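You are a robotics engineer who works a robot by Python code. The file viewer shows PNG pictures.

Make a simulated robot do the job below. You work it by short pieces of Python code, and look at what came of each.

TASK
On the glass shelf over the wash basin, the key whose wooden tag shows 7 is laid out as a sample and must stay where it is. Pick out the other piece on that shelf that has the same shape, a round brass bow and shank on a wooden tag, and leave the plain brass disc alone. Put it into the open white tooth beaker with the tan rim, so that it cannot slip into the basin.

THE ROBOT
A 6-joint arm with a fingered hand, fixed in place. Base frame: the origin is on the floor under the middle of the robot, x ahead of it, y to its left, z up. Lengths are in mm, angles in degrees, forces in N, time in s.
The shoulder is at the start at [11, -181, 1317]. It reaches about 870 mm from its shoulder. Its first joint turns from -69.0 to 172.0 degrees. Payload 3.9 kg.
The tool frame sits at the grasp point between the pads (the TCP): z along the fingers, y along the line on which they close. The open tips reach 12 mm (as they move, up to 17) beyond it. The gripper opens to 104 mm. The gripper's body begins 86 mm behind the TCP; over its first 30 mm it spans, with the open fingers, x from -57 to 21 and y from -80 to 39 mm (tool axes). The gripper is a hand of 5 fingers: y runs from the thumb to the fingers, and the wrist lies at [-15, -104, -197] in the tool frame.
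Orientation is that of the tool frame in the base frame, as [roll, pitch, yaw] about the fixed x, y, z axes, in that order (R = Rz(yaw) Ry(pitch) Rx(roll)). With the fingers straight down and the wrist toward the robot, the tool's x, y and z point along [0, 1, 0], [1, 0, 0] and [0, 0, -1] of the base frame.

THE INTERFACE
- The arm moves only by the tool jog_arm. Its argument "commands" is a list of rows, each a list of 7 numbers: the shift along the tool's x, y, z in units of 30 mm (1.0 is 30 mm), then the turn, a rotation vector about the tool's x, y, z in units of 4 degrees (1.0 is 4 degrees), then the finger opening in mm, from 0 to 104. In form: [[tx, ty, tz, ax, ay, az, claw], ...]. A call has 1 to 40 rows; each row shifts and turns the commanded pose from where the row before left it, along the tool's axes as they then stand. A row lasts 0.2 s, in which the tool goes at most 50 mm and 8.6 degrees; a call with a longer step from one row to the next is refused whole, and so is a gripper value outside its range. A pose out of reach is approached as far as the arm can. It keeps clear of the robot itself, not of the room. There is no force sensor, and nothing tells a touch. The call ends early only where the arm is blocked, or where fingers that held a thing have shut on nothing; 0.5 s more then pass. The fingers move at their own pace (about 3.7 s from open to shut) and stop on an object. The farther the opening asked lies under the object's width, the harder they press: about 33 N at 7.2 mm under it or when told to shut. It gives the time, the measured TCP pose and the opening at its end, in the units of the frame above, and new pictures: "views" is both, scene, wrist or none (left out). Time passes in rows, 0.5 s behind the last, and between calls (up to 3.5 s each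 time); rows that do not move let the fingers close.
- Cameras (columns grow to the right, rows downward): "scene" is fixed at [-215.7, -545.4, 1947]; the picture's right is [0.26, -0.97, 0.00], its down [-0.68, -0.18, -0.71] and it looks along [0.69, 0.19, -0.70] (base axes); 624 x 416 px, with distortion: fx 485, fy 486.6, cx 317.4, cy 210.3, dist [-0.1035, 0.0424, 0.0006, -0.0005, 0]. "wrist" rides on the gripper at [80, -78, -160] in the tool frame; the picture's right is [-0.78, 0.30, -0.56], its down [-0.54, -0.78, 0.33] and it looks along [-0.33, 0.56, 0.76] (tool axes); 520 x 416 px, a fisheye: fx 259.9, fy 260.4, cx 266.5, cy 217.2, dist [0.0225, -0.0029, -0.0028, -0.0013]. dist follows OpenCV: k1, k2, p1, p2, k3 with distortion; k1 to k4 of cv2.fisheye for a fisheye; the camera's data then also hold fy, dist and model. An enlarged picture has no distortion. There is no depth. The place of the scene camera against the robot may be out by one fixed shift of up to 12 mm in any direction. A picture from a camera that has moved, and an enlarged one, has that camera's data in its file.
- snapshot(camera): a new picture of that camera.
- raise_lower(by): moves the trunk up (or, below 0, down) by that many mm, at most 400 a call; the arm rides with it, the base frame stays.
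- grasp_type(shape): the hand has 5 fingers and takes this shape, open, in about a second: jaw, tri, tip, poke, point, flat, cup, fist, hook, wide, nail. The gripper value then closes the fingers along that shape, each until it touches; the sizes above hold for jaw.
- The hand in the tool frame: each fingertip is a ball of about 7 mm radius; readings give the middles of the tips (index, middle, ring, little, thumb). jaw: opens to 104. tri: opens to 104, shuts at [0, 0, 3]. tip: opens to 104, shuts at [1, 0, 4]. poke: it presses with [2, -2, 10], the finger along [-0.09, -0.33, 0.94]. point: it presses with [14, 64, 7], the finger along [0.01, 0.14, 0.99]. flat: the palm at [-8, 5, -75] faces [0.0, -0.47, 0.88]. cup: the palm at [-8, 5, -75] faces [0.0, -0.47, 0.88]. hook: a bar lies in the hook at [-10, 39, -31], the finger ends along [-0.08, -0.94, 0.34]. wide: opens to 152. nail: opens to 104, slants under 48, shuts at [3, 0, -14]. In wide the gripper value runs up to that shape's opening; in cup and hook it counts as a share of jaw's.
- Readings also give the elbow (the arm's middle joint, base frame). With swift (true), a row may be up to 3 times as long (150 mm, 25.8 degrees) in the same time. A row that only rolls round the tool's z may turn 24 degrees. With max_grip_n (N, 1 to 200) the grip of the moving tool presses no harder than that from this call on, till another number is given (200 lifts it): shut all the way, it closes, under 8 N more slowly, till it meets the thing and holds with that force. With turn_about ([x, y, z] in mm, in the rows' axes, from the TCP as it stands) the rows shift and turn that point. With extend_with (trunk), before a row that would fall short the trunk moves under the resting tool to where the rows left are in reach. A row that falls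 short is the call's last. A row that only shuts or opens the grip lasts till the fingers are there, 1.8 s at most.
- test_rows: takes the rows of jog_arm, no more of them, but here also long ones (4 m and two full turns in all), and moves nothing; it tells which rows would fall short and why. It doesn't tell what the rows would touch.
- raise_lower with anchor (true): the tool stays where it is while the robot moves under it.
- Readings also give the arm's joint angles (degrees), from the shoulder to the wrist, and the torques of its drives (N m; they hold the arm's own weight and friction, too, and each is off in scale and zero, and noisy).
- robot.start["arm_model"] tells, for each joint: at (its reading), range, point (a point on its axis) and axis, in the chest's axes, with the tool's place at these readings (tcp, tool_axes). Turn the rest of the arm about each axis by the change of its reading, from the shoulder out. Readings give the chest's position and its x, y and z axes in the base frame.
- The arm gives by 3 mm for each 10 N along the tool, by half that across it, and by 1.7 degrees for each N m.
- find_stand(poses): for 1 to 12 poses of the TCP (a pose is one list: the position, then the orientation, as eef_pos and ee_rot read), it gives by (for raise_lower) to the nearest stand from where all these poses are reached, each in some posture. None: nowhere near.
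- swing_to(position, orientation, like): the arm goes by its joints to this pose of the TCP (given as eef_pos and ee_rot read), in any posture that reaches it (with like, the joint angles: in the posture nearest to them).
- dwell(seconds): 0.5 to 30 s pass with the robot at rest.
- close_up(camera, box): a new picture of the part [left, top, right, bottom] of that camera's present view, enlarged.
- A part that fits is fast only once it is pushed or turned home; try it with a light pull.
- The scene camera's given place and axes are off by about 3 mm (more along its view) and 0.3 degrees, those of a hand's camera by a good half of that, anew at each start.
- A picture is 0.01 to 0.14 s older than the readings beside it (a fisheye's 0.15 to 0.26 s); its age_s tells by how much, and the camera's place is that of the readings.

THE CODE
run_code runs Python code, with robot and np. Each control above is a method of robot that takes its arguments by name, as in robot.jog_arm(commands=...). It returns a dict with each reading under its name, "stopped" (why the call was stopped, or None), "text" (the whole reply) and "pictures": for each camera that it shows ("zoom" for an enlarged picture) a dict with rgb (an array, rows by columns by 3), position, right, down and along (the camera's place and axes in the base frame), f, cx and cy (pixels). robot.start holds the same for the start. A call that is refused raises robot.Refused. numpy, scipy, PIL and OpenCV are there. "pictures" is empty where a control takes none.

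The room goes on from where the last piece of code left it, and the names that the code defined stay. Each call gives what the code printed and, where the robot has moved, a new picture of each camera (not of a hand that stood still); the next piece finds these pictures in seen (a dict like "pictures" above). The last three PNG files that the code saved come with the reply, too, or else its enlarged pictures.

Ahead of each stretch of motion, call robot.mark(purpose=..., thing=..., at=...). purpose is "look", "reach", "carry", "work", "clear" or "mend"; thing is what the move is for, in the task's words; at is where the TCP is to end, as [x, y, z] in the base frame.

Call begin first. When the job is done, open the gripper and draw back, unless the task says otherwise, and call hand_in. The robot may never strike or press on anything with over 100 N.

Request:
begin()

```text
The code runs in /workdir/runs/start0.
t: 0.0
eef_pos: [327.6, -389.7, 1471.7]
ee_rot: [179.9, -0.1, 90.0]
gripper_width: 103.5
shape: jaw
fingertips: [[6.1, 57.8, 3.6], [-10.5, 58.9, 4.1], [-27.9, 58.4, -0.5], [-42.9, 56.9, -18.6], [0.0, -58.9, 2.5]]
joint angles: [24.8, 145.9, 0.0, 105.5, 142.7, -64.9, 9.5]
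joint torques: [3.1, 8.82, -0.26, -4.89, -1.02, 0.8, -0.02]
elbow: [-75.8, -367.5, 1575.9]
trunk travel left (down, up): [-419.0, 38.0]
chest position: [-30.0, -4.8, 1315.7]
chest axes: [[1.0, 0.0, -0.0041], [0.0, 1.0, 0.0033], [0.0041, -0.0033, 1.0]]
at 0 s; pictures: scene, wrist
```

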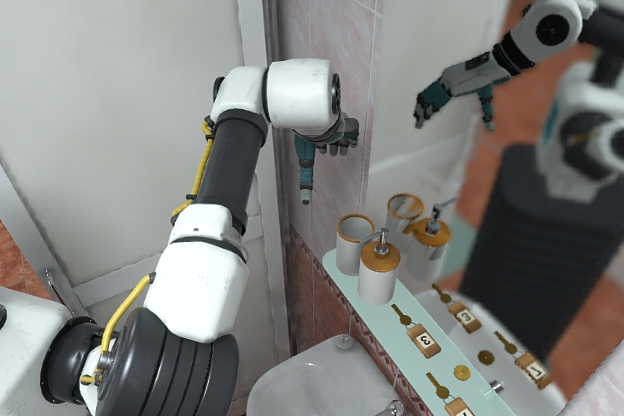

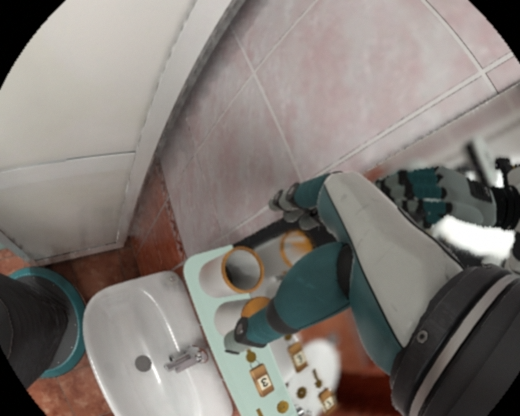

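```python
print(robot.start.keys())
print(robot.start['arm_model'])
for k,v in robot.start['pictures'].items():
    print(k,{a:b for a,b in v.items() if a!='rgb'})
z1=robot.close_up(camera='scene',box=[310,190,460,310])
z2=robot.close_up(camera='scene',box=[370,290,520,416])
z3=robot.close_up(camera='wrist',box=[170,230,350,416])
for z in (z1,z2,z3): print({a:(b if a!='rgb' else b.shape) for a,b in z['pictures']['zoom'].items()})
```

```text
dict_keys(['stopped', 'text', 't', 'eef_pos', 'ee_rot', 'gripper_width', 'shape', 'fingertips', 'joint angles', 'joint torques', 'elbow', 'trunk travel left (down, up)', 'chest position', 'chest axes', 'pictures', 'arm_model'])
{'at': [24.82, 145.93, 0.0, 105.52, 142.73, -64.88, 9.46], 'range': [[-66.0, 170.0], [-23.0, 147.0], [0.0, 0.0], [2.0, 144.0], [-164.0, 164.0], [-115.0, 115.0], [-172.0, 172.0]], 'point': [[40.8, -107.2, 1.4], [40.8, -176.9, 1.7], [6.4, -232.3, 76.5], [-47.0, -361.4, 263.7], [44.2, -362.9, 308.3], [251.7, -392.7, 356.5], [285.0, -392.9, 312.7]], 'axis': [[0.0, -1.0, 0.0033], [-0.9079, -0.0014, -0.4191], [0.0, 0.0, 0.0], [-0.2348, 0.8301, 0.5058], [0.9677, 0.1505, 0.2021], [0.1314, -0.9857, 0.1053], [0.6055, -0.0043, -0.7958]], 'slides': [False, False, False, False, False, False, False], 'tcp': [357.0, -378.8, 159.7], 'tool_axes': [[-0.0006, 1.0, -0.0059], [1.0, 0.0006, 0.0047], [0.0047, -0.0059, -1.0]]}
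scene {'position': array([-215.7, -545.4, 1947. ]), 'right': array([ 0.2608, -0.9654,  0.    ]), 'down': array([-0.6779, -0.1832, -0.712 ]), 'along': array([ 0.6874,  0.1857, -0.7022]), 'f': 485.0, 'cx': 317.4, 'cy': 210.3, 'fy': 486.6, 'dist': array([-0.1035,  0.0424,  0.0006, -0.0005,  0.    ]), 'model': 'radial', 'age_s': 0.023}
wrist {'position': array([ 249.6, -308.5, 1629.6]), 'right': array([ 0.2952, -0.7764,  0.5569]), 'down': array([-0.7766, -0.5345, -0.3336]), 'along': array([ 0.5566, -0.334 , -0.7606]), 'f': 259.9, 'cx': 266.5, 'cy': 217.2, 'fy': 260.4, 'dist': array([ 0.0225, -0.0029, -0.0028, -0.0013]), 'model': 'fisheye', 'age_s': 0.219}
{'position': array([-215.7, -545.4, 1947. ]), 'right': array([ 0.2608, -0.9654,  0.    ]), 'down': array([-0.6779, -0.1832, -0.712 ]), 'along': array([ 0.6874,  0.1857, -0.7022]), 'f': 1657.6, 'cx': 77.7, 'cy': 69.7, 'age_s': 0.023, 'rgb': (414, 624, 3)}
{'position': array([-215.7, -545.4, 1947. ]), 'right': array([ 0.2608, -0.9654,  0.    ]), 'down': array([-0.6779, -0.1832, -0.712 ]), 'along': array([ 0.6874,  0.1857, -0.7022]), 'f': 1519.2, 'cx': -99.2, 'cy': -249.9, 'age_s': 0.023, 'rgb': (414, 624, 3)}
{'position': array([ 249.6, -308.5, 1629.6]), 'right': array([ 0.2952, -0.7764,  0.5569]), 'down': array([-0.7766, -0.5345, -0.3336]), 'along': array([ 0.5566, -0.334 , -0.7606]), 'f': 547.5, 'cx': 279.5, 'cy': -27.2, 'age_s': 0.219, 'rgb': (520, 520, 3)}
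at 0 s; pictures: 002_zoom.png, 003_zoom.png, 004_zoom.png
```

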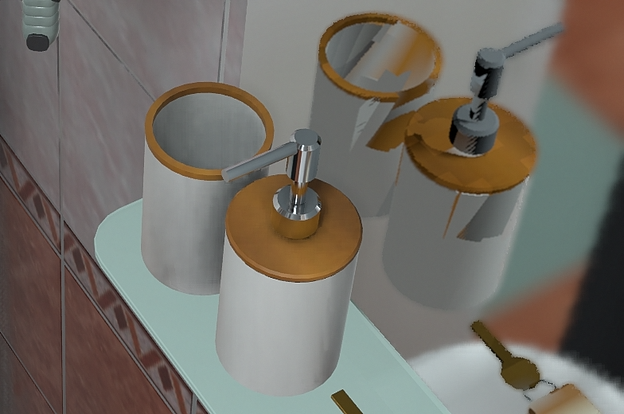

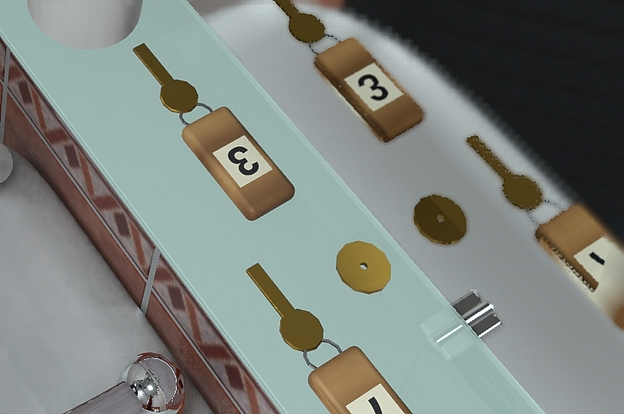

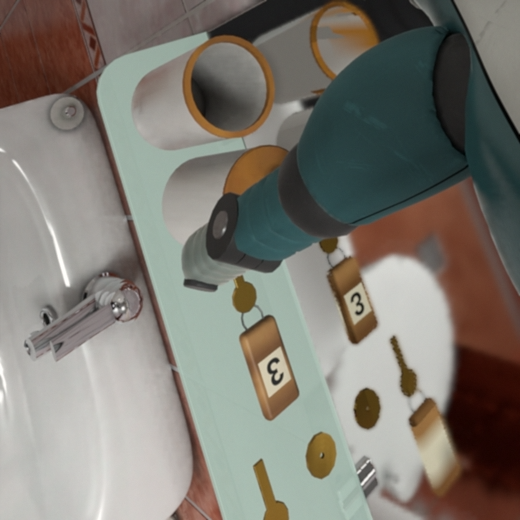

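```python
import cv2
from PIL import Image
from scipy.spatial.transform import Rotation as Rot
def ray(p,uv):
    u,v=uv
    if p.get('model')=='fisheye':
        K=np.array([[p['f'],0,p['cx']],[0,p['fy'],p['cy']],[0,0,1.]])
        x,y=cv2.fisheye.undistortPoints(np.array([[[u,v]]],float),K,np.array(p['dist']))[0,0]
    elif p.get('model')=='radial':
        K=np.array([[p['f'],0,p['cx']],[0,p['fy'],p['cy']],[0,0,1.]])
        x,y=cv2.undistortPoints(np.array([[[u,v]]],float),K,np.array(p['dist']))[0,0]
    else:
        x=(u-p['cx'])/p['f'];y=(v-p['cy'])/p['f']
    d=np.array(p['right'])*x+np.array(p['down'])*y+np.array(p['along'])
    return np.array(p['position'],float),d/np.linalg.norm(d)
def proj(p,X):
    d=np.array(X,float)-p['position']
    c=np.array([d@p['right'],d@p['down'],d@p['along']])
    if p.get('model') in('fisheye','radial'):
        K=np.array([[p['f'],0,p['cx']],[0,p['fy'],p['cy']],[0,0,1.]])
        if p['model']=='fisheye':
            return cv2.fisheye.projectPoints(c.reshape(1,1,3),np.zeros(3),np.zeros(3),K,np.array(p['dist']))[0][0,0]
        return cv2.projectPoints(c.reshape(1,1,3),np.zeros(3),np.zeros(3),K,np.array(p['dist']))[0][0,0]
    return np.array([p['cx']+p['f']*c[0]/c[2],p['cy']+p['f']*c[1]/c[2]])
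def tri(*obs):
    A=np.zeros((3,3));b=np.zeros(3);rs=[]
    for p,uv in obs:
        o,d=ray(p,uv);M=np.eye(3)-np.outer(d,d);A+=M;b+=M@o;rs.append((o,M))
    X=np.linalg.solve(A,b)
    return X,[round(float(np.linalg.norm(M@(X-o))),1) for o,M in rs]
def onz(p,uv,z):
    o,d=ray(p,uv);return o+d*(z-o[2])/d[2]
np.set_printoptions(precision=1,suppress=True)
Z1,Z2,Z3=[z['pictures']['zoom'] for z in (z1,z2,z3)]
print('disc',tri((Z2,(363.5,266)),(Z3,(322,455))))
print('3',tri((Z2,(243.5,160)),(Z3,(275,371.5))))
print('bow',tri((Z2,(179,95)),(Z3,(244.5,296))))
print('7tip',tri((Z2,(252,265)),(Z3,(258,460))))
print('beaker rim c',tri((Z1,(209,130)),(Z3,(229,86))))
print('mir 3',tri((Z2,(373,87)),(Z3,(357,303))))
print('mir disc',tri((Z2,(440.5,218)),(Z3,(367.5,408))))
A=robot.close_up(camera='scene',box=[375,295,465,365])['pictures']['zoom']
B=robot.close_up(camera='wrist',box=[230,340,300,410])['pictures']['zoom']
```

```text
disc (array([ 206.7, -678.6, 1200. ]), [2.5, 2.5])
3 (array([ 246.7, -610.7, 1208.7]), [3.0, 3.0])
bow (array([ 285.9, -571.9, 1197.8]), [2.8, 2.8])
7tip (array([ 192.8, -622.4, 1198.6]), [2.8, 2.8])
beaker rim c (array([ 391.8, -452.1, 1296.1]), [3.1, 3.1])
mir 3 (array([ 313.4, -677.2, 1207.4]), [2.3, 2.3])
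mir disc (array([ 245.1, -716.9, 1199.7]), [2.6, 2.6])
at 0 s; pictures: 005_zoom.png, 006_zoom.png
```

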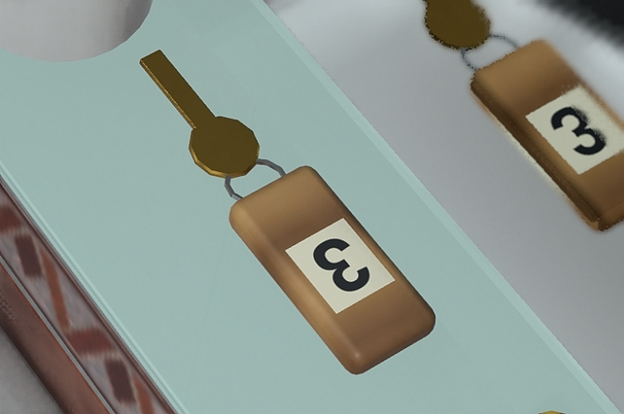

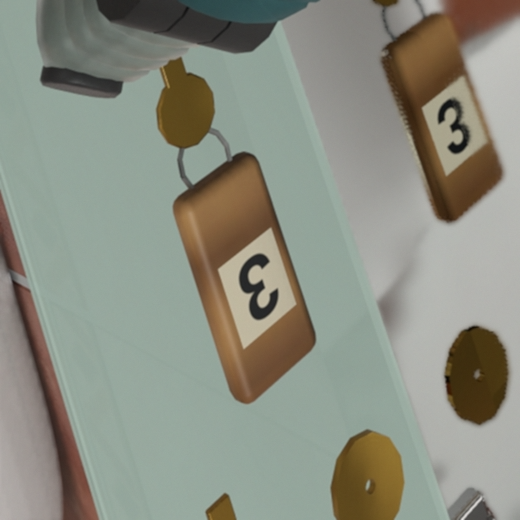

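```python
S=np.array([1,1,0])/2**.5; N=np.array([1,-1,0])/2**.5; U=np.array([0,0,1.])
def sn(X): return np.array([X@S,X@N,X[2]])
def xyz(s,n,z): return S*s+N*n+U*z
for nm,a,b in [('lab1',(285,251),(219,267)),('lab2',(343.5,218),(270.5,227.5)),('lab3',(396,280),(296.5,305)),('lab4',(336,314.5),(245,349)),('bow',(224,145),(186,109))]:
    X,e=tri((A,a),(B,b));print(nm,sn(X),e)
print('tip',sn(onz(A,(150,55),1198)))
print('front edge',sn(onz(A,(0,190),1196)),sn(onz(A,(178,413),1196)),sn(onz(B,(0,215),1196)),sn(onz(B,(93,519),1196)))
print('back edge',sn(onz(A,(264,0),1196)),sn(onz(A,(623,388),1196)),sn(onz(B,(290,35),1196)),sn(onz(B,(455,519),1196)))
H1=robot.close_up(camera='scene',box=[270,100,390,210])['pictures']['zoom']
H2=robot.close_up(camera='scene',box=[400,40,530,140])['pictures']['zoom']
H3=robot.close_up(camera='wrist',box=[255,140,500,280])['pictures']['zoom']
```

```text
lab1 [-245.1  595.4 1207.5] [2.4, 2.4]
lab2 [-245.3  617.1 1207.9] [2.7, 2.7]
lab3 [-269.6  617.1 1208.4] [2.8, 2.8]
lab4 [-269.5  594.9 1208.4] [2.4, 2.4]
bow [-202.4  606.4 1198. ] [2.8, 2.8]
tip [-163.2  609.3 1198. ]
front edge [-179.4  540.6 1196. ] [-266.6  543.8 1196. ] [-197.6  535.7 1196. ] [-284.2  536.3 1196. ]
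back edge [-163.4  655.5 1196. ] [-325.1  661.4 1196. ] [-201.7  651.3 1196. ] [-364.2  651.7 1196. ]
at 0 s; pictures: 007_zoom.png, 008_zoom.png, 009_zoom.png
```

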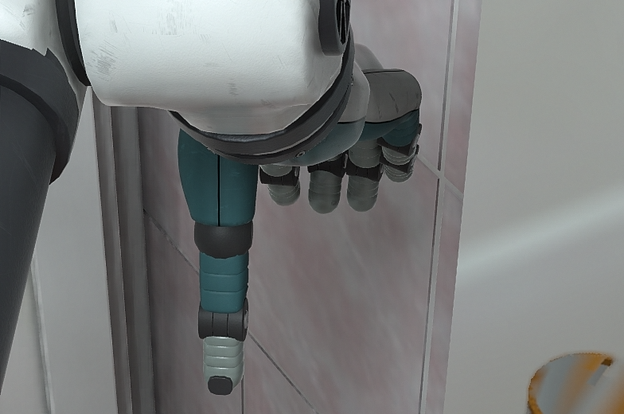

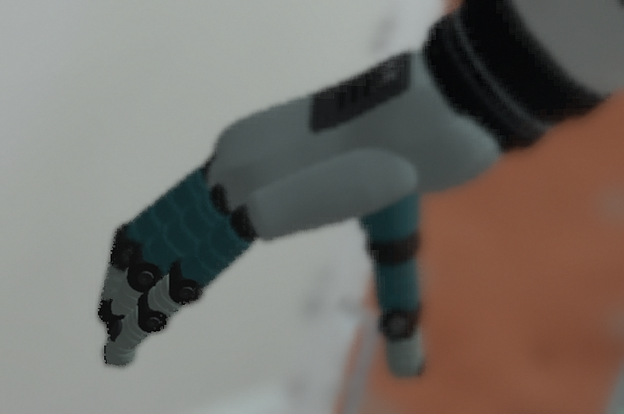

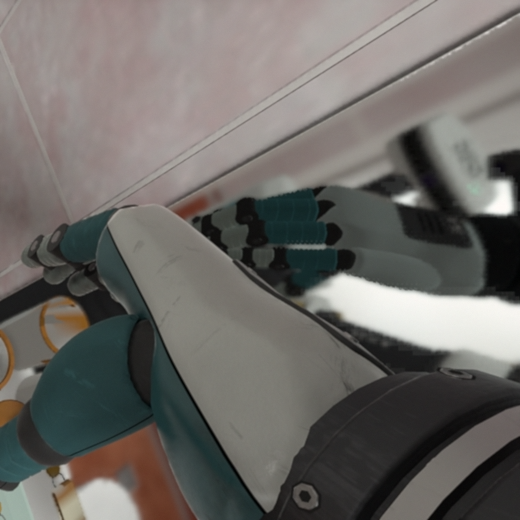

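```python
def Rof(r): return Rot.from_euler('xyz',r['ee_rot'],degrees=True).as_matrix()
st=robot.start; P0=np.array(st['eef_pos']); R0=Rof(st)
NM=651.0
def refl(X): return X-2*(X@N-NM)*N
def shifted(p,d):
    q=dict(p);q['position']=p['position']+d;return q
dS=-5.3*N
def mray(p,uv):
    o,d=ray(p,uv);return refl(o),d-2*(d@N)*N
H2s=shifted(H2,dS)
for t in st['fingertips']:
    X=P0+R0@np.array(t);print(t,proj(H2s,refl(X)),proj(shifted(H1,dS),X),proj(H1,X),proj(Z3,X),proj(H3,X))
def toolyz(uv,x):
    o,d=mray(H2s,uv);o=R0.T@(o-P0);d=R0.T@d
    return o+d*(x-o[0])/d[0]
for nm,uv,x in [('ringPIP',(144,277),-36),('ringDIP',(112,325),-35),('ringMCP',(222,198),-36),('litPIP',(187,291),-52),('litDIP',(153,321),-50),('litMCP',(243,222),-53),('midPIPback',(113,240),-11),('midDIPback',(99,310),-11)]:
    print(nm,toolyz(uv,x))
Z1s=shifted(Z1,dS);As=shifted(A,dS);Z2s=shifted(Z2,dS)
for nm,a,b in [('lab1',(285,251),(219,267)),('lab2',(343.5,218),(270.5,227.5)),('lab3',(396,280),(296.5,305)),('lab4',(336,314.5),(245,349)),('bow',(224,145),(186,109))]:
    X,e=tri((As,a),(B,b));print(nm,sn(X),e)
X,e=tri((Z1s,(209,130)),(Z3,(229,86)));print('rim',sn(X),e)
for uv in [(145,125),(274,135),(205,82),(212,180)]: print(sn(onz(Z1s,uv,X[2])))
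for uv in [(183,80),(275,90),(228,35),(230,138)]: print(sn(onz(Z3,uv,X[2])))
print('disp base',[sn(onz(Z1s,uv,1196)) for uv in [(216,340),(275,393),(339,350)]])
for z in (1296,1306): print('disp top',[sn(onz(Z1s,uv,z)) for uv in [(225,222),(362,232),(293,227)]])
for z in (1340,1350,1360): print('pump',[sn(onz(Z1s,uv,z)) for uv in [(306,137),(224,175)]])
```

```text
[6.1, 57.8, 3.6] [141.3 305.4] [276.1 187. ] [265.4 190.7] [300.4 -55.4] [ 32.7 256. ]
[-10.5, 58.9, 4.1] [134.5 326.3] [314.1 192.6] [303.5 196.4] [330.5 -35. ] [ 54.3 270.6]
[-27.9, 58.4, -0.5] [132.9 339.5] [353.8 191.3] [343.2 195.1] [367.6 -15.7] [ 80.9 284.4]
[-42.9, 56.9, -18.6] [139.2 323.6] [389.6 164.6] [378.9 168.5] [423.8  -7.3] [121.1 290.4]
[0.0, -58.9, 2.5] [411.2 350.5] [213.7 367. ] [201.6 371.7] [208.6 254.1] [-33.1 477.8]
ringPIP [-36.   58.5 -36.9]
ringDIP [-35.   68.1 -10.8]
ringMCP [-36.   34.  -77.6]
litPIP [-52.   40.4 -43.1]
litDIP [-50.   51.5 -25.5]
litMCP [-53.   24.6 -78. ]
midPIPback [-11.   74.4 -37.2]
midDIPback [-11.   75.4  -1.8]
lab1 [-244.6  592.9 1207.3] [0.0, 0.0]
lab2 [-244.8  614.5 1207.7] [0.4, 0.4]
lab3 [-269.1  614.5 1208.1] [0.4, 0.4]
lab4 [-269.   592.4 1208. ] [0.0, 0.0]
bow [-202.   603.7 1198. ] [0.4, 0.4]
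rim [ -42.7  593.3 1297.4] [0.8, 0.8]
[ -22.1  566.3 1297.4]
[ -62.8  622.5 1297.4]
[ -10.6  612.3 1297.4]
[ -73.3  576.  1297.4]
[ -28.8  560.9 1297.4]
[ -56.8  627.6 1297.4]
[  -8.8  605.1 1297.4]
[ -75.   580.3 1297.4]
disp base [array([-100.9,  567.5, 1196. ]), array([-145.9,  575.8, 1196. ]), array([-140.2,  622.5, 1196. ])]
disp top [array([ -99.6,  566.8, 1296. ]), array([-139.9,  623.6, 1296. ]), array([-119.7,  595. , 1296. ])]
disp top [array([-106.3,  561.6, 1306. ]), array([-146. ,  617.5, 1306. ]), array([-126.1,  589.4, 1306. ])]
pump [array([-103.1,  609.7, 1340. ]), array([-103.9,  560. , 1340. ])]
pump [array([-110.3,  603.4, 1350. ]), array([-111.1,  554.6, 1350. ])]
pump [array([-117.4,  597.1, 1360. ]), array([-118.2,  549.1, 1360. ])]
at 0 s; pictures: none, as the robot has not moved
```

```python
from scipy.optimize import least_squares
AM=st['arm_model'];q0=np.array(AM['at']);PT=np.array(AM['point']);AX=np.array(AM['axis']);RG=np.array(AM['range'])
CP=np.array(st['chest position']);CR=np.array(st['chest axes']).T
def fk(q,cp=None,pts=False):
    cp=CP if cp is None else cp
    R=np.eye(3);t=np.zeros(3);J=[]
    for i in range(7):
        J.append(cp+CR@(R@PT[i]+t))
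        if i==2: continue
        Ri=Rot.from_rotvec(AX[i]/np.linalg.norm(AX[i])*np.radians(q[i]-q0[i])).as_matrix()
        t=t+R@(PT[i]-Ri@PT[i]);R=R@Ri
    p=cp+CR@(R@np.array(AM['tcp'])+t);Rt=CR@R@np.array(AM['tool_axes']).T
    return (p,Rt,J) if pts else (p,Rt)
print(fk(q0)[0],P0)
idx=[0,1,3,4,5,6]
def ik(p,R,qs,cp=None):
    def f(x):
        q=np.zeros(7);q[idx]=x;pp,RR=fk(q,cp)
        return np.r_[pp-p,200*Rot.from_matrix(RR@R.T).as_rotvec()]
    r=least_squares(f,np.array(qs)[idx]);q=np.zeros(7);q[idx]=r.x
    return q,np.linalg.norm(r.fun)
def Rz(a): return Rot.from_euler('z',a,degrees=True).as_matrix()
def Rx(a): return Rot.from_euler('x',a,degrees=True).as_matrix()
def Ry(a): return Rot.from_euler('y',a,degrees=True).as_matrix()
RG0=np.c_[S,N,-U]
def interp(p0,R0_,p1,R1,n):
    rv=Rot.from_matrix(R0_.T@R1).as_rotvec()
    return [(p0+(p1-p0)*k/n,R0_@Rot.from_rotvec(rv*k/n).as_matrix()) for k in range(1,n+1)]
def show(path,q,cp=None):
    for p,R in path:
        q,e=ik(p,R,q,cp);J=fk(q,cp,True)[2]
        print(sn(p),q,round(e,1),'OUT' if ((q<RG[:,0])|(q>RG[:,1])).any() else '', 'elbow',J[3],'cam',sn(p+R@np.array([80,-78,-160])))
    return q
pg=xyz(-268,580,1209);pa=xyz(-268,570,1290)
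q=show(interp(P0,R0,pa,RG0,6)+interp(pa,RG0,pg,RG0,2),q0)
qg=q
for yaw,pitch in [(-110,-70),(-90,-70),(-120,-75)]:
    Rd=Rz(yaw)@RG0@Ry(pitch)
    print(yaw,pitch,np.round(Rd,2).T.tolist())
for yaw,pitch in [(70,-70),(60,-75),(90,-70)]:
    Rd=Rz(yaw)@RG0@Ry(pitch)
    print(yaw,pitch,[np.round(sn(v),2).tolist() for v in Rd.T])
    pb=xyz(-43,570,1430);pd=xyz(-43,585,1325)
    show(interp(pa,RG0,pb,Rd,6)+interp(pb,Rd,pd,Rd,2),qg)
```

```text
[ 327.7 -384.1 1472.7] [ 327.6 -389.7 1471.7]
[ -81.3  517.7 1441.4] [ 34.9 129.1   0.  113.2 121.6 -75.   25.9] 0.0  elbow [ -83.1 -438.7 1505.2] cam [ -65.6  407.1 1601.4]
[-118.6  528.1 1411.1] [  56.9   94.8    0.   119.    96.1 -109.9   39.7] 0.0  elbow [   4.3 -511.5 1356.7] cam [ -88.6  420.6 1571.2]
[-156.   538.6 1380.8] [  57.2   89.6    0.   116.5   88.4 -120.7   41.7] 27.3 OUT elbow [  29.1 -512.6 1340.3] cam [-112.1  435.9 1540.9]
[-193.3  549.1 1350.6] [  54.5   87.7    0.   112.4   81.1 -126.2   41.7] 54.0 OUT elbow [  39.2 -512.3 1332.9] cam [-136.3  453.  1510.6]
[-230.7  559.5 1320.3] [  51.4   85.6    0.   106.    72.3 -129.7   39.5] 78.7 OUT elbow [  49.2 -511.6 1324. ] cam [-161.6  471.7 1480.3]
[-268.  570. 1290.] [  48.3   84.     0.    96.7   63.1 -130.    35.4] 99.9 OUT elbow [  56.3 -510.8 1315.9] cam [-188.  492. 1450.]
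[-268.   575.  1249.5] [  39.    84.6    0.    94.5   64.2 -124.3   36.8] 117.1 OUT elbow [  53.7 -511.1 1310.8] cam [-188.   497.  1409.5]
[-268.  580. 1209.] [  29.    85.     0.    92.8   65.3 -117.5   38.7] 129.6 OUT elbow [  50.9 -511.3 1305.6] cam [-188.  502. 1369.]
-110 -70 [[0.14, -0.31, -0.94], [-0.91, -0.42, 0.0], [-0.4, 0.85, -0.34]]
-90 -70 [[0.24, -0.24, -0.94], [-0.71, -0.71, 0.0], [-0.66, 0.66, -0.34]]
-120 -75 [[0.07, -0.25, -0.97], [-0.97, -0.26, 0.0], [-0.25, 0.93, -0.26]]
70 -70 [[0.12, -0.32, -0.94], [0.94, 0.34, 0.0], [-0.32, 0.88, -0.34]]
[-230.5  570.  1313.3] [  48.    80.7    0.   113.1   57.6 -131.6   33. ] 82.2 OUT elbow [  70.6 -508.2 1302.6] cam [-141.3  458.7 1446.5]
[-193.   570.  1336.7] [  48.9   74.4    0.   124.8   47.7 -133.1   23. ] 60.7 OUT elbow [  97.4 -500.4 1280.1] cam [-105.4  428.4 1438.5]
[-155.5  570.  1360. ] [  49.9   67.7    0.   132.5   38.3 -132.     8.5] 39.3 OUT elbow [ 125.7 -487.9 1258.1] cam [ -80.1  403.4 1428.2]
[-118.   570.  1383.3] [  50.1   64.2    0.   137.6   34.5 -127.1   -4.8] 20.7 OUT elbow [ 139.9 -479.7 1246.6] cam [ -64.6  385.6 1418.2]
[ -80.5  570.  1406.7] [  49.6   63.4    0.   141.    34.9 -119.7  -16.6] 5.8 OUT elbow [ 142.7 -477.5 1242.6] cam [ -57.2  376.3 1411.3]
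[ -43.  570. 1430.] [  59.    41.4    0.   139.1   18.6 -124.8  -49.8] 0.0 OUT elbow [ 238.5 -400.5 1213.3] cam [ -55.5  376.3 1409.5]
[ -43.   577.5 1377.5] [  38.2   59.7    0.   144.8   26.1 -110.   -28.5] 8.8 OUT elbow [ 136.8 -467.6 1203.5] cam [ -55.5  383.8 1357. ]
[ -43.  585. 1325.] [  25.1   57.6    0.   145.8   15.1 -104.7  -26.6] 18.8 OUT elbow [ 112.3 -461.2 1168.3] cam [ -55.5  391.3 1304.5]
60 -75 [[0.13, -0.22, -0.97], [0.87, 0.5, 0.0], [-0.48, 0.84, -0.26]]
[-230.5  570.  1313.3] [  47.5   79.7    0.   114.    55.  -133.1   33.4] 78.6 OUT elbow [  74.5 -507.3 1298.3] cam [-135.4  462.3 1445.4]
[-193.   570.  1336.7] [  48.2   71.2    0.   125.7   40.3 -136.1   20.9] 52.5 OUT elbow [ 110.  -495.  1267.3] cam [ -93.2  434.6 1435.5]
[-155.5  570.  1360. ] [  48.3   64.5    0.   133.2   28.9 -134.3    5. ] 26.2 OUT elbow [ 136.6 -480.4 1243.6] cam [ -61.6  410.9 1422.9]
[-118.   570.  1383.3] [  47.4   61.1    0.   138.4   23.6 -128.6   -9. ] 3.3 OUT elbow [ 148.5 -471.3 1229.6] cam [ -40.3  393.  1410. ]
[ -80.5  570.  1406.7] [  59.4   31.6    0.   133.9  -11.  -127.3  -55.9] 0.0 OUT elbow [ 268.  -355.  1197.4] cam [ -28.   382.2 1399.6]
[ -43.  570. 1430.] [  62.3   19.6    0.   133.   -19.7 -120.3  -77.6] 0.0 OUT elbow [ 300.  -292.9 1196.7] cam [ -22.9  379.2 1394.1]
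[ -43.   577.5 1377.5] [  47.5   26.5    0.   138.9  -13.4 -115.5  -65.5] 0.0 OUT elbow [ 248.5 -329.2 1137.4] cam [ -22.9  386.7 1341.6]
[ -43.  585. 1325.] [  30.4   35.6    0.   142.6   -8.9 -107.   -50. ] 0.0  elbow [ 171.6 -374.2 1098.7] cam [ -22.9  394.2 1289.1]
90 -70 [[0.0, -0.34, -0.94], [1.0, 0.0, 0.0], [-0.0, 0.94, -0.34]]
[-230.5  570.  1313.3] [  48.7   81.5    0.   112.6   59.7 -129.8   31.4] 89.0 OUT elbow [  67.3 -509.  1306.4] cam [-149.8  450.5 1444.8]
[-193.   570.  1336.7] [  49.9   77.2    0.   124.2   54.1 -128.7   22.2] 75.5 OUT elbow [  85.8 -504.5 1292.1] cam [-125.2  415.3 1434.4]
[-155.5  570.  1360. ] [  51.1   73.1    0.   131.9   49.7 -125.5    9.9] 62.7 OUT elbow [ 104.2 -498.3 1279. ] cam [-113.   390.  1422.3]
[-118.   570.  1383.3] [  51.7   72.     0.   136.5   50.1 -118.6   -2.2] 52.3 OUT elbow [ 109.3 -496.4 1276.2] cam [-110.7  377.1 1411.9]
[ -80.5  570.  1406.7] [  51.8   74.2    0.   138.3   54.8 -108.   -14.3] 44.2  elbow [  99.8 -500.1 1283.9] cam [-114.8  377.9 1406.7]
[ -43.  570. 1430.] [ 51.6  78.2   0.  137.6  61.9 -95.1 -28.4] 36.2  elbow [  82.2 -505.6 1297.7] cam [-121.   392.3 1409.5]
[ -43.   577.5 1377.5] [  42.    70.4    0.   141.9   47.7 -100.   -27.4] 55.1  elbow [ 106.8 -493.5 1253.8] cam [-121.   399.8 1357. ]
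[ -43.  585. 1325.] [  28.7   61.5    0.   145.5   28.7 -100.4  -29.4] 67.2 OUT elbow [ 112.  -472.6 1192.1] cam [-121.   407.3 1304.5]
at 0 s; pictures: none, as the robot has not moved
```

```python
rng=np.random.default_rng(0)
def allik(p,R,cp=None,n=25):
    sol=[]
    for k in range(n):
        qs=rng.uniform(RG[:,0],RG[:,1]);q,e=ik(p,R,qs,cp)
        q=(q+180)%360-180
        if e<0.5 and not any(np.abs(q-s).max()<2 for s in sol): sol.append(q)
    return sol
def okq(q): return not ((q<RG[:,0]-1e-6)|(q>RG[:,1]+1e-6)).any()
def rpy(R): return Rot.from_matrix(R).as_euler('xyz',degrees=True)
for dz in (38,0,-100,-200,-300,-400):
    print(dz,[(q,okq(q)) for q in allik(pg,RG0,CP+U*dz) if q[3]>0 and -23<q[1]<160])
print(robot.find_stand(poses=[list(pg)+list(rpy(RG0))])['text'])
def rows_for(path,p,R,grip):
    rows=[]
    for k,(p1,R1) in enumerate(path):
        g=grip[k] if hasattr(grip,'__len__') else grip
        rows.append([float(v) for v in np.r_[R.T@(p1-p)/30,np.degrees(Rot.from_matrix(R.T@R1).as_rotvec())/4,g]]);p,R=p1,R1
    return rows
print(robot.test_rows(commands=rows_for(interp(P0,R0,pa,RG0,8)+interp(pa,RG0,pg,RG0,2),P0,R0,100))['text'])
```

```text
38 []
0 []
-100 []
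-200 []
-300 [(array([ 36.3, 125.7,   0. ,  88.6, 100.1, -97.5,  33.8]), True), (array([111.5,  61.9,   0. ,  77.8, 170.1, 142.1, 149. ]), False), (array([ 112.4,   45.9,    0. ,   71.1,  -19.6, -137. ,  -23.2]), False), (array([  32.5,  125.5,    0. ,   62.9,  -82.6,   98. , -170.1]), True)]
-400 [(array([  9.1, 139.9,   0. ,  29. , -63.1, 100.8, 172.3]), False), (array([ 142.7,   32.8,    0. ,   31.9,  -40.5, -120.5,  -21.3]), False), (array([ 13.3, 144.9,   0. ,  55.3, 121.5, -94.3,  15.2]), True), (array([139.3,  42.6,   0. ,  52.6, 136.1, 129.9, 138.6]), False)]
by: -300.0
would fall short: row 3, 4, 5, 6, 7, 8, 9, 10 (row 3: joint 5 at its end (1 is at the shoulder); short by 10.0 mm and 1.0 degrees; the last pose is in reach with the trunk moved by -250.0 mm; with extend_with the robot looks for a place from which the rows are in reach)
fingertips at the last pose, as now bent (base frame): [[266.0, -634.0, 1207.0], [255.0, -647.0, 1206.0], [243.0, -659.0, 1210.0], [231.0, -668.0, 1229.0], [179.0, -556.0, 1208.0]]
at 0 s; pictures: scene, wrist
```

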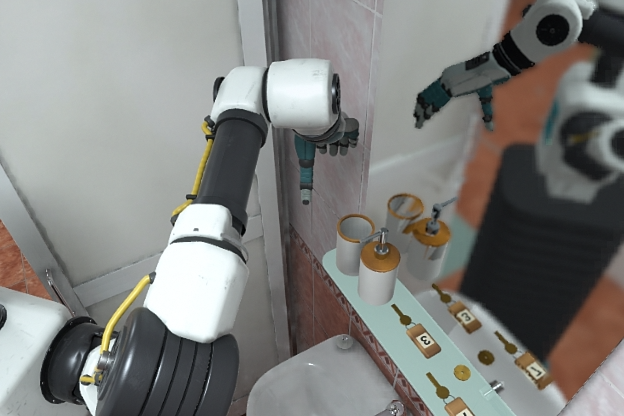

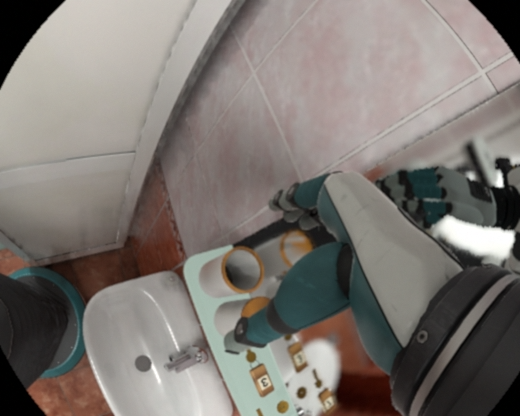

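```python
W0=st['pictures']['wrist'];S0=shifted(st['pictures']['scene'],dS)
print('door foot',[onz(W0,uv,0) for uv in [(40,262),(125,246)]],[sn(onz(W0,uv,0)) for uv in [(40,262),(125,246)]])
X,e=tri((S0,(345,342)),(Z3,(66,112)));print('plug',X,sn(X),e)
print('basin',[onz(W0,uv,X[2]) for uv in [(84,325),(95,295),(130,278),(178,272),(95,375)]])
print('bin',[onz(W0,uv,280) for uv in [(86,320),(40,268),(55,378)]])
pup=xyz(-268,570,1520)
q=show(interp(P0,R0,pup,RG0,8),q0)
dz=-260;cp=CP+U*dz
pa=pup+U*dz
qg=show(interp(pa,RG0,pg,RG0,3),q,cp)
for yaw,pitch in [(-110,-70),(-90,-70),(70,-70),(50,-70),(30,-70),(0,-70)]:
    Rd=Rz(yaw)@RG0@Ry(pitch)
    print(yaw,pitch,[np.round(sn(v),2).tolist() for v in Rd.T])
    if yaw<-20: continue
    pb=xyz(-43,570,1430);pd=xyz(-43,585,1325)
    show(interp(pa,RG0,pb,Rd,6)+interp(pb,Rd,pd,Rd,2),qg,cp)
```

```text
door foot [array([280.6, 188.9,   0. ]), array([ 655.3, -209.6,    0. ])] [array([332. ,  64.9,   0. ]), array([315.2, 611.6,   0. ])]
plug [ 439.4 -438.8  805.1] [  0.4 620.9 805.1] [0.7, 0.7]
basin [array([ 181.7, -262.9,  805.1]), array([ 276.4, -252.2,  805.1]), array([ 376.5, -321. ,  805.1]), array([ 471.8, -447.3,  805.1]), array([  62.5, -350.2,  805.1])]
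bin [array([ 164.8, -232.1,  280. ]), array([251.4,  87.7, 280. ]), array([-171.6, -208.3,  280. ])]
[ -71.9  515.1 1477.7] [ 28.2 140.9   0.  104.9 134.9 -70.2  15.7] 0.0  elbow [ -83.1 -390.4 1557.5] cam [ -59.9  404.  1637.8]
[ -99.9  522.9 1483.8] [ 30.9 137.7   0.  103.9 129.  -75.1  20.6] 0.0  elbow [ -88.2 -404.6 1542.3] cam [ -77.   413.6 1643.8]
[-127.9  530.8 1489.8] [ 33.1 134.9   0.  102.5 123.7 -80.   24.6] 0.0  elbow [ -90.9 -416.1 1529.1] cam [ -94.4  424.2 1649.8]
[-156.   538.6 1495.8] [ 34.9 132.6   0.  100.6 118.9 -84.5  27.6] 0.0  elbow [ -91.9 -425.1 1518.2] cam [-112.1  435.9 1655.9]
[-184.   546.5 1501.9] [ 36.  130.9   0.   98.1 114.5 -88.6  29.9] 0.0  elbow [ -91.5 -431.9 1509.9] cam [-130.2  448.6 1661.9]
[-212.   554.3 1507.9] [ 36.6 129.6   0.   95.2 110.3 -92.2  31.6] 0.0  elbow [ -90.1 -436.7 1504.2] cam [-148.8  462.2 1667.9]
[-240.   562.2 1514. ] [ 36.6 128.7   0.   91.9 106.3 -95.1  32.7] 0.0  elbow [ -87.7 -439.9 1501.1] cam [-168.1  476.7 1674. ]
[-268.  570. 1520.] [ 35.9 128.2   0.   87.9 102.6 -97.3  33.3] 0.0  elbow [ -84.2 -441.6 1500.5] cam [-188.  492. 1680.]
[-268.   573.3 1243. ] [ 39.2 123.7   0.   91.4  98.3 -99.7  35.3] 0.0  elbow [ -81.3 -457.1 1218.1] cam [-188.   495.3 1403. ]
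[-268.   576.7 1226. ] [  43.   118.3    0.    94.5   93.5 -103.    36.9] 0.0  elbow [ -73.9 -473.  1192.2] cam [-188.   498.7 1386. ]
[-268.  580. 1209.] [  47.6  111.8    0.    97.3   87.6 -107.9   37.8] 0.0  elbow [ -59.4 -489.  1161.8] cam [-188.  502. 1369.]
-110 -70 [[-0.12, 0.32, -0.94], [-0.94, -0.34, 0.0], [0.32, -0.88, -0.34]]
-90 -70 [[0.0, 0.34, -0.94], [-1.0, 0.0, 0.0], [-0.0, -0.94, -0.34]]
70 -70 [[0.12, -0.32, -0.94], [0.94, 0.34, 0.0], [-0.32, 0.88, -0.34]]
[-230.5  570.  1288.3] [ 31.9 135.8   0.   92.3 105.3 -87.5  25.1] 0.0  elbow [ -88.4 -412.2 1274.4] cam [-141.3  458.7 1421.5]
[-193.   570.  1316.7] [ 28.9 143.1   0.   95.6 107.4 -77.7  16.1] 0.0  elbow [ -89.9 -380.5 1303.1] cam [-105.4  428.4 1418.5]
[-155.5  570.  1345. ] [ 26.7 149.6   0.   97.7 109.3 -68.    6.3] 0.0 OUT elbow [ -89.5 -348.9 1325.7] cam [ -80.1  403.4 1413.2]
[-118.   570.  1373.3] [ 24.9 155.4   0.   98.8 111.6 -58.5  -4.7] 0.0 OUT elbow [ -87.2 -319.6 1342.6] cam [ -64.6  385.6 1408.2]
[ -80.5  570.  1401.7] [ 23.1 160.3   0.   98.4 115.2 -49.4 -17.7] 0.0 OUT elbow [ -82.6 -293.3 1355.3] cam [ -57.2  376.3 1406.3]
[ -43.  570. 1430.] [ 21.1 164.6   0.   96.2 121.9 -41.3 -34.2] 0.0 OUT elbow [ -74.5 -269.8 1365.4] cam [ -55.5  376.3 1409.5]
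[ -43.   577.5 1377.5] [ 24.8 156.7   0.  109.3 102.9 -40.4 -19. ] 0.0 OUT elbow [ -88.1 -312.8 1345.5] cam [ -55.5  383.8 1357. ]
[ -43.  585. 1325.] [ 27.4 145.7   0.  119.3  84.6 -45.5  -7.1] 0.0  elbow [ -87.  -368.3 1313.5] cam [ -55.5  391.3 1304.5]
50 -70 [[0.22, -0.26, -0.94], [0.77, 0.64, 0.0], [-0.6, 0.72, -0.34]]
[-230.5  570.  1288.3] [ 29.4 137.4   0.   91.  105.8 -88.7  26.7] 0.0  elbow [ -81.7 -405.8 1283.8] cam [-133.8  467.6 1423.4]
[-193.   570.  1316.7] [ 24.4 146.    0.   93.  107.9 -80.8  19.7] 0.0  elbow [ -74.2 -367.  1319. ] cam [ -87.8  444.1 1422.4]
[-155.5  570.  1345. ] [ 20.6 153.8   0.   94.3 109.  -73.3  12.3] 0.0 OUT elbow [ -64.3 -328.  1345.3] cam [ -50.6  422.8 1418.5]
[-118.   570.  1373.3] [ 17.6 160.6   0.   95.  109.4 -66.2   4.6] 0.0 OUT elbow [ -53.9 -291.6 1363.5] cam [ -22.1  404.9 1413.8]
[ -80.5  570.  1401.7] [ 15.3 166.4   0.   95.  109.3 -59.4  -3.5] 0.0 OUT elbow [ -43.7 -259.6 1375. ] cam [  -1.7  391.7 1410.2]
[ -43.  570. 1430.] [ 13.3 171.1   0.   94.3 109.  -52.6 -12.3] 0.0 OUT elbow [ -34.  -233.  1381.8] cam [  11.5  383.7 1409.5]
[ -43.   577.5 1377.5] [ 15.8 166.1   0.  106.4  96.7 -51.8  -0. ] 0.0 OUT elbow [ -46.7 -261.  1374.2] cam [  11.5  391.2 1357. ]
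[ -43.  585. 1325.] [ 16.8 159.4   0.  116.2  83.8 -54.5  11. ] 0.0 OUT elbow [ -48.9 -298.2 1362. ] cam [  11.5  398.7 1304.5]
30 -70 [[0.3, -0.17, -0.94], [0.5, 0.87, 0.0], [-0.81, 0.47, -0.34]]
[-230.5  570.  1288.3] [ 27.  138.7   0.   89.4 106.5 -90.   28.3] 0.0  elbow [ -74.2 -399.9 1292.3] cam [-127.4  477.1 1425.5]
[-193.   570.  1316.7] [ 19.9 148.3   0.   89.8 108.7 -84.3  22.9] 0.0 OUT elbow [ -55.7 -355.4 1332. ] cam [ -72.9  462.  1426.2]
[-155.5  570.  1345. ] [ 14.2 156.9   0.   89.3 109.6 -79.7  17.1] 0.0 OUT elbow [ -33.6 -311.6 1359.2] cam [ -25.5  447.4 1423.4]
[-118.   570.  1373.3] [  9.6 164.3   0.   88.3 109.3 -75.9  11. ] 0.0 OUT elbow [ -11.1 -271.2 1375.9] cam [  14.5  434.1 1418.7]
[ -80.5  570.  1401.7] [  5.7 170.5   0.   86.8 107.9 -72.5   4.8] 0.0 OUT elbow [   9.9 -236.1 1384.4] cam [  46.9  422.6 1413.5]
[ -43.  570. 1430.] [  2.4 175.6   0.   85.1 105.5 -69.1  -1.8] 0.0 OUT elbow [  28.5 -207.1 1387.5] cam [  71.9  413.6 1409.5]
[ -43.   577.5 1377.5] [  4.6 173.    0.   97.4  98.9 -67.2   9. ] 0.0 OUT elbow [  16.  -221.9 1386.4] cam [  71.9  421.1 1357. ]
[ -43.  585. 1325.] [  5.1 169.5   0.  107.4  91.5 -67.2  19.3] 0.0 OUT elbow [  13.3 -241.9 1383.4] cam [  71.9  428.6 1304.5]
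0 -70 [[0.34, -0.0, -0.94], [0.0, 1.0, 0.0], [-0.94, -0.0, -0.34]]
[-230.5  570.  1288.3] [ 23.4 140.5   0.   86.6 107.8 -92.2  30.7] 0.0  elbow [ -61.9 -392.1 1303.3] cam [-119.8  492.  1428.9]
[-193.   570.  1316.7] [ 13.1 151.    0.   83.4 110.6 -90.3  26.9] 0.0 OUT elbow [ -24.2 -342.1 1345.5] cam [ -56.2  492.  1431.9]
[-155.5  570.  1345. ] [  4.1 159.7   0.   78.7 111.3 -90.8  22.2] 0.0 OUT elbow [  19.8 -296.5 1368.3] cam [   1.8  492.  1430.2]
[-118.   570.  1373.3] [ -4.1 166.7   0.   72.7 109.9 -92.7  16.4] 0.0 OUT elbow [  65.  -258.  1375.5] cam [  53.3  492.  1424.9]
[ -80.5  570.  1401.7] [-11.9 172.1   0.   65.5 106.4 -95.1   9.5] 0.0 OUT elbow [ 109.1 -227.3 1370.7] cam [  97.7  492.  1417.6]
[ -43.  570. 1430.] [-19.7 176.1   0.   57.1 100.9 -97.4   1. ] 0.0 OUT elbow [ 151.5 -204.2 1356.8] cam [ 134.7  492.  1409.5]
[ -43.   577.5 1377.5] [-15.7 175.    0.   73.1 101.  -94.9  12.8] 0.0 OUT elbow [ 130.4 -210.5 1365.3] cam [ 134.7  499.5 1357. ]
[ -43.  585. 1325.] [-14.5 173.6   0.   84.3 100.3 -92.9  22.7] 0.0 OUT elbow [ 123.8 -218.5 1367. ] cam [ 134.7  507.  1304.5]
at 0 s; pictures: none, as the robot has not moved
```

```python
def margin(q): 
    return float(np.min(np.minimum(q-RG[:,0],RG[:,1]-q)[idx]))
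for dz2 in (-200,-160,-120,-80,-40):
    cp2=CP+U*dz2;pl=pg+U*(dz2+260)
    for yaw,pitch in [(50,-75),(60,-75),(70,-75),(80,-75),(60,-88),(70,-88),(70,-65)]:
        Rd=Rz(yaw)@RG0@Ry(pitch)
        pb=xyz(-43,570,1415);pd=xyz(-43,585,1320)
        q=qg;ms=[];qs=[]
        for p,R in interp(pl,RG0,pb,Rd,6)+interp(pb,Rd,pd,Rd,2):
            q,e=ik(p,R,q,cp2);ms.append(margin(q) if e<1 else -99);qs.append(q)
        print(dz2,yaw,pitch,np.round(ms),qs[5],qs[7])
```

```text
-200 50 -75 [ 19.  13.   4.  -4. -11. -16.  -9.  -1.] [ 18.3 163.2   0.  115.8  83.8 -53.8   8.8] [ 16.6 147.6   0.  129.5  63.  -65.7  22.9]
-200 60 -75 [ 19.  16.   7.   0.  -6. -10.  -0.  11.] [ 23.7 156.7   0.  118.2  82.2 -48.3   2.1] [ 23.4 136.2   0.  131.8  59.1 -63.8  12.9]
-200 70 -75 [19. 18. 11.  5.  1. -3.  9. 11.] [ 28.7 149.8   0.  119.2  84.1 -43.5  -7.7] [ 31.1 123.6   0.  132.8  59.3 -63.   -0.5]
-200 80 -75 [18. 21. 16. 11.  7.  3. 18. 12.] [ 33.2 143.6   0.  118.6  90.9 -39.4 -21. ] [ 40.5 109.5   0.  132.4  63.7 -65.3 -17. ]
-200 60 -88 [18. 17.  9.  4.  0. -1.  9.  7.] [ 24.8 148.2   0.  125.8  58.6 -56.1   8.2] [ 21.5 125.7   0.  136.9  39.3 -74.8   9.7]
-200 70 -88 [18. 20. 14. 10.  9.  9. 11.  6.] [ 30.9 138.5   0.  127.   58.1 -51.5  -1.4] [ 31.3 108.1   0.  138.1  38.7 -74.1  -8. ]
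-200 70 -65 [ 19.  17.   9.   2.  -4. -10.   1.  14.] [ 25.6 156.5   0.  110.6 107.9 -41.8 -19.3] [ 29.6 133.3   0.  127.1  76.4 -54.7  -1.4]
-160 50 -75 [ 17.  17.   8.   0.  -6. -11.  -3.   7.] [ 19.  158.2   0.  123.1  75.5 -57.6  16.1] [ 15.1 140.2   0.  134.6  55.5 -72.6  26.5]
-160 60 -75 [17. 20. 12.  6.  1. -3.  8.  7.] [ 24.9 149.8   0.  125.4  72.5 -53.6   8.7] [ 22.7 125.8   0.  136.9  51.  -72.6  13.7]
-160 70 -75 [17. 23. 17. 12.  9.  6. 11.  6.] [ 30.7 140.8   0.  126.4  73.1 -50.3  -1.8] [ 32.6 108.5   0.  137.9  50.8 -75.1  -3.8]
-160 80 -75 [ 16.  26.  22.  19.  17.  15.  12. -99.] [ 36.5 132.2   0.  126.   78.2 -47.9 -15.2] [ 53.4  73.9   0.  136.7  49.7 -96.5 -32.5]
-160 60 -88 [16. 21. 14. 10.  7.  7.  7.  3.] [ 24.7 140.4   0.  132.   51.2 -63.7  10.8] [ 19.  114.9   0.  141.   31.1 -83.    7.2]
-160 70 -88 [16. 25. 20. 16. 12. 11.  6.  2.] [ 32.  128.    0.  133.2  50.5 -60.7  -1.3] [ 32.3  90.1   0.  142.2  29.6 -85.4 -17.9]
-160 70 -65 [17. 21. 15.  8.  3. -2. 11. 11.] [ 28.4 148.8   0.  119.3  94.  -45.   -9.1] [ 31.7 120.1   0.  132.9  66.6 -65.4   0. ]
-120 50 -75 [16. 21. 13.  6. -1. -5.  4.  5.] [ 18.8 152.2   0.  129.4  67.6 -62.9  22.1] [ 12.3 131.9   0.  138.9  48.  -80.2  28.6]
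-120 60 -75 [15. 24. 18. 12.  8.  5.  7.  3.] [ 25.2 141.5   0.  131.8  63.8 -60.8  13. ] [ 20.9 113.9   0.  141.2  42.4 -81.9  11.9]
-120 70 -75 [14. 23. 23. 17. 14. 11.  6.  2.] [ 32.3 129.8   0.  132.8  63.9 -59.5   0.7] [ 35.4  87.    0.  142.   40.3 -90.7 -14.1]
-120 80 -75 [ 14.  21.  22.  17.  13.  12.   6. -99.] [ 40.4 117.4   0.  132.4  68.2 -60.4 -14.4] [  48.    69.5    0.   139.9   42.5 -100.6  -31.4]
-120 60 -88 [14. 22. 20. 14.  9.  7.  2.  0.] [ 23.7 131.2   0.  137.4  43.9 -72.2  11.3] [ 15.2 103.9   0.  144.   21.8 -89.7   3.3]
-120 70 -88 [ 13.  20.  18.  12.   8.   5.   1. -99.] [ 32.6 115.    0.  138.7  43.1 -71.3  -4.5] [ 38.2  59.6   0.  144.1  14.5 -99.5 -42.3]
-120 70 -65 [15. 24. 21. 16. 12.  8. 11.  6.] [ 30.7 138.9   0.  126.7  81.8 -51.7  -2.1] [ 34.6 102.    0.  137.9  56.9 -80.3  -3.7]
-80 50 -75 [13. 21. 18. 12.  6.  2.  5.  2.] [ 17.5 145.2   0.  135.   60.1 -69.7  26.5] [  8.1 123.4   0.  142.3  39.9 -87.5  29.4]
-80 60 -75 [13. 20. 21. 15. 10.  7.  2. -0.] [ 24.7 131.6   0.  137.4  55.7 -69.5  14.9] [ 17.9 101.2   0.  144.3  32.6 -90.2   7.7]
-80 70 -75 [ 12.  18.  20.  13.   9.   6.   1. -99.] [ 33.6 115.9   0.  138.4  55.5 -71.3  -0.7] [  38.9   60.8    0.   143.7   24.  -106.3  -32.2]
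-80 80 -75 [ 11.  15.  19.  13.   8.   6. -99. -99.] [ 47.4  93.3   0.  138.   58.3 -81.5 -21.4] [  41.    64.     0.   143.1   32.6 -103.5  -31.9]
-80 60 -88 [12. 18. 17. 10.  5.  2. -1. -2.] [ 21.5 120.6   0.  142.   36.  -81.2   9.7] [  9.8  93.9   0.  145.8  11.5 -93.7  -0.8]
-80 70 -88 [ 11.  15.  15.   8.   3.   1.  -2. -99.] [ 33.   98.6   0.  143.3  34.7 -82.9 -11.9] [ 29.1  57.2   0.  145.9   6.2 -97.6 -40.6]
-80 70 -65 [ 13.  20.  23.  18.  14.  11.   6. -99.] [ 32.7 126.6   0.  133.   71.5 -61.6   1.1] [  43.7   67.2    0.   140.6   39.5 -107.4  -22.5]
-40 50 -75 [11. 17. 19. 13.  8.  4.  1. -1.] [ 15.1 137.1   0.  139.8  52.7 -77.5  29.5] [  2.4 115.5   0.  144.5  31.3 -93.6  29.7]
-40 60 -75 [10. 14. 18. 11.  6.  2. -1. -2.] [ 23.2 120.    0.  142.1  47.3 -79.4  14.3] [ 13.4  89.1   0.  146.2  21.8 -95.6   2.2]
-40 70 -75 [  9.  11.  14.  10.   4.   1. -99. -99.] [ 35.3  97.2   0.  143.1  46.2 -85.9  -7.3] [  30.    57.9    0.   145.6   15.3 -104.6  -31.5]
-40 80 -75 [  7.   6.  -3. -99. -99. -99. -99. -99.] [  52.    69.7    0.   141.2   45.9 -102.9  -31.1] [  31.9   59.1    0.   145.7   21.7 -103.1  -32.5]
-40 60 -88 [ 9. 12. 14.  7.  1. -2. -3. -2.] [ 17.9 109.3   0.  145.6  26.9 -89.3   6.3] [  2.9  86.2   0.  146.4   1.3 -94.6  -3.3]
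-40 70 -88 [  7.   8.   8.   5.   0.  -3. -99. -99.] [ 34.   77.1   0.  146.6  23.4 -94.7 -26.2] [ 18.7  55.8   0.  146.9  -2.2 -93.6 -37.3]
-40 70 -65 [ 10.  14.  19.  14.   9.   5.   2. -99.] [ 35.  110.4   0.  138.5  62.  -75.3  -0.1] [  36.5   62.7    0.   142.9   30.6 -108.6  -22.8]
at 0 s; pictures: none, as the robot has not moved
```

```python
def ease(n):
    t=np.arange(1,n+1)/n;return t*t*(3-2*t)
def epath(p0,Ra,p1,Rb,n):
    rv=Rot.from_matrix(Ra.T@Rb).as_rotvec()
    return [(p0+(p1-p0)*k,Ra@Rot.from_rotvec(rv*k).as_matrix()) for k in ease(n)]
RG1=RG0@Rx(-2)
print([np.round(sn(v),3).tolist() for v in RG1.T])
pup=xyz(-258,562,1515)
path=epath(P0,R0,pup,RG1,11)
rows=rows_for(path,P0,R0,84)
t=robot.test_rows(commands=rows);print(t['text'])
if 'would fall short' not in t['text'] or 'would fall short: none' in t['text'].lower() or 'no row' in t['text'].lower():
    robot.mark(purpose='reach',thing='key with the wooden tag 3',at=[float(v) for v in pup])
    r=robot.jog_arm(commands=rows);print(r['text'])
    cmdP,cmdR=pup,RG1
    C=robot.close_up(camera='wrist',box=[190,210,330,350])['pictures']['zoom']
```

```text
[[1.0, -0.0, 0.0], [0.0, 0.999, 0.035], [-0.0, 0.035, -0.999]]
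every row is in reach
fingertips at the last pose, as now bent (base frame): [[261.0, -614.0, 1515.0], [250.0, -627.0, 1514.0], [238.0, -639.0, 1518.0], [225.0, -647.0, 1537.0], [174.0, -535.0, 1512.0]]
t: 3.4
eef_pos: [215.8, -576.4, 1515.0]
ee_rot: [178.1, 0.0, 45.2]
gripper_width: 83.9
shape: jaw
fingertips: [[6.4, 48.9, 4.1], [-10.8, 49.0, 4.3], [-27.0, 50.7, -0.5], [-42.9, 49.8, -14.8], [-0.6, -50.3, 3.3]]
joint angles: [38.9, 128.1, 0.0, 94.3, 101.8, -97.1, 37.8]
joint torques: [0.87, 11.41, -0.24, -1.93, -1.24, 0.65, 0.01]
elbow: [-92.2, -443.2, 1496.7]
joints allow a turn about the tool's z of: [60.0, -80.0]
trunk travel left (down, up): [-419.0, 38.0]
chest position: [-30.3, -4.8, 1315.1]
chest axes: [[1.0, 0.0, -0.0038], [0.0, 1.0, 0.0039], [0.0038, -0.0039, 1.0]]
at 3 s; pictures: scene, wrist, 015_zoom.png
```

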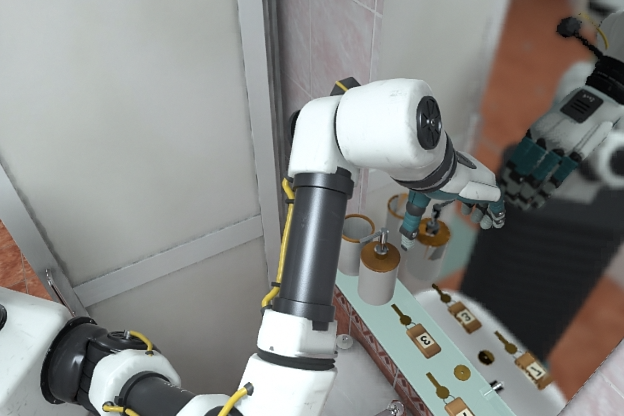

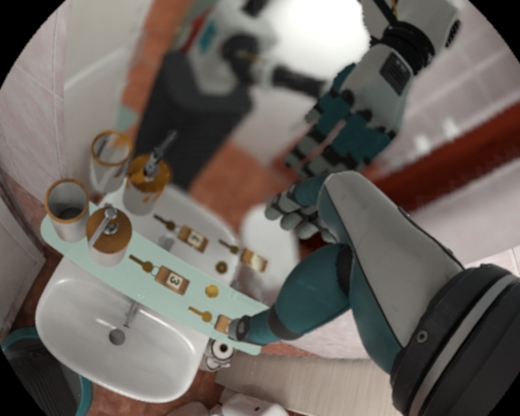

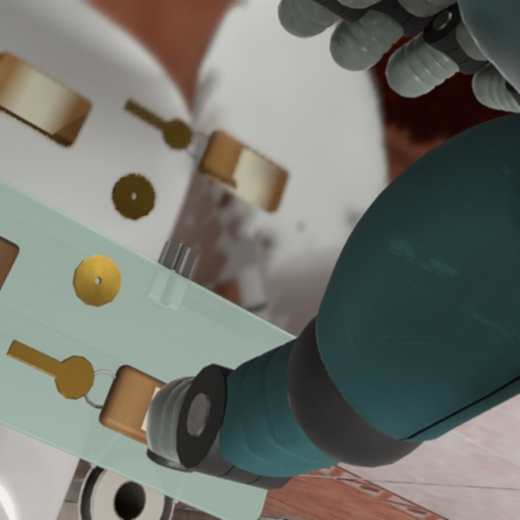

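```python
C=robot.close_up(camera='wrist',box=[125,215,225,315])['pictures']['zoom']
D=robot.close_up(camera='wrist',box=[40,160,150,270])['pictures']['zoom']
E=robot.close_up(camera='scene',box=[420,365,500,416])['pictures']['zoom']
print({a:b for a,b in C.items() if a!='rgb'})
```

```text
{'position': array([ 213.9, -462.1, 1672.1]), 'right': array([-0.4, -0.7,  0.6]), 'down': array([-0.9,  0.2, -0.4]), 'along': array([ 0.2, -0.6, -0.7]), 'f': 1101.2, 'cx': 696.9, 'cy': 24.4, 'age_s': 0.22}
at 3 s; pictures: 017_zoom.png, 018_zoom.png, 019_zoom.png
```

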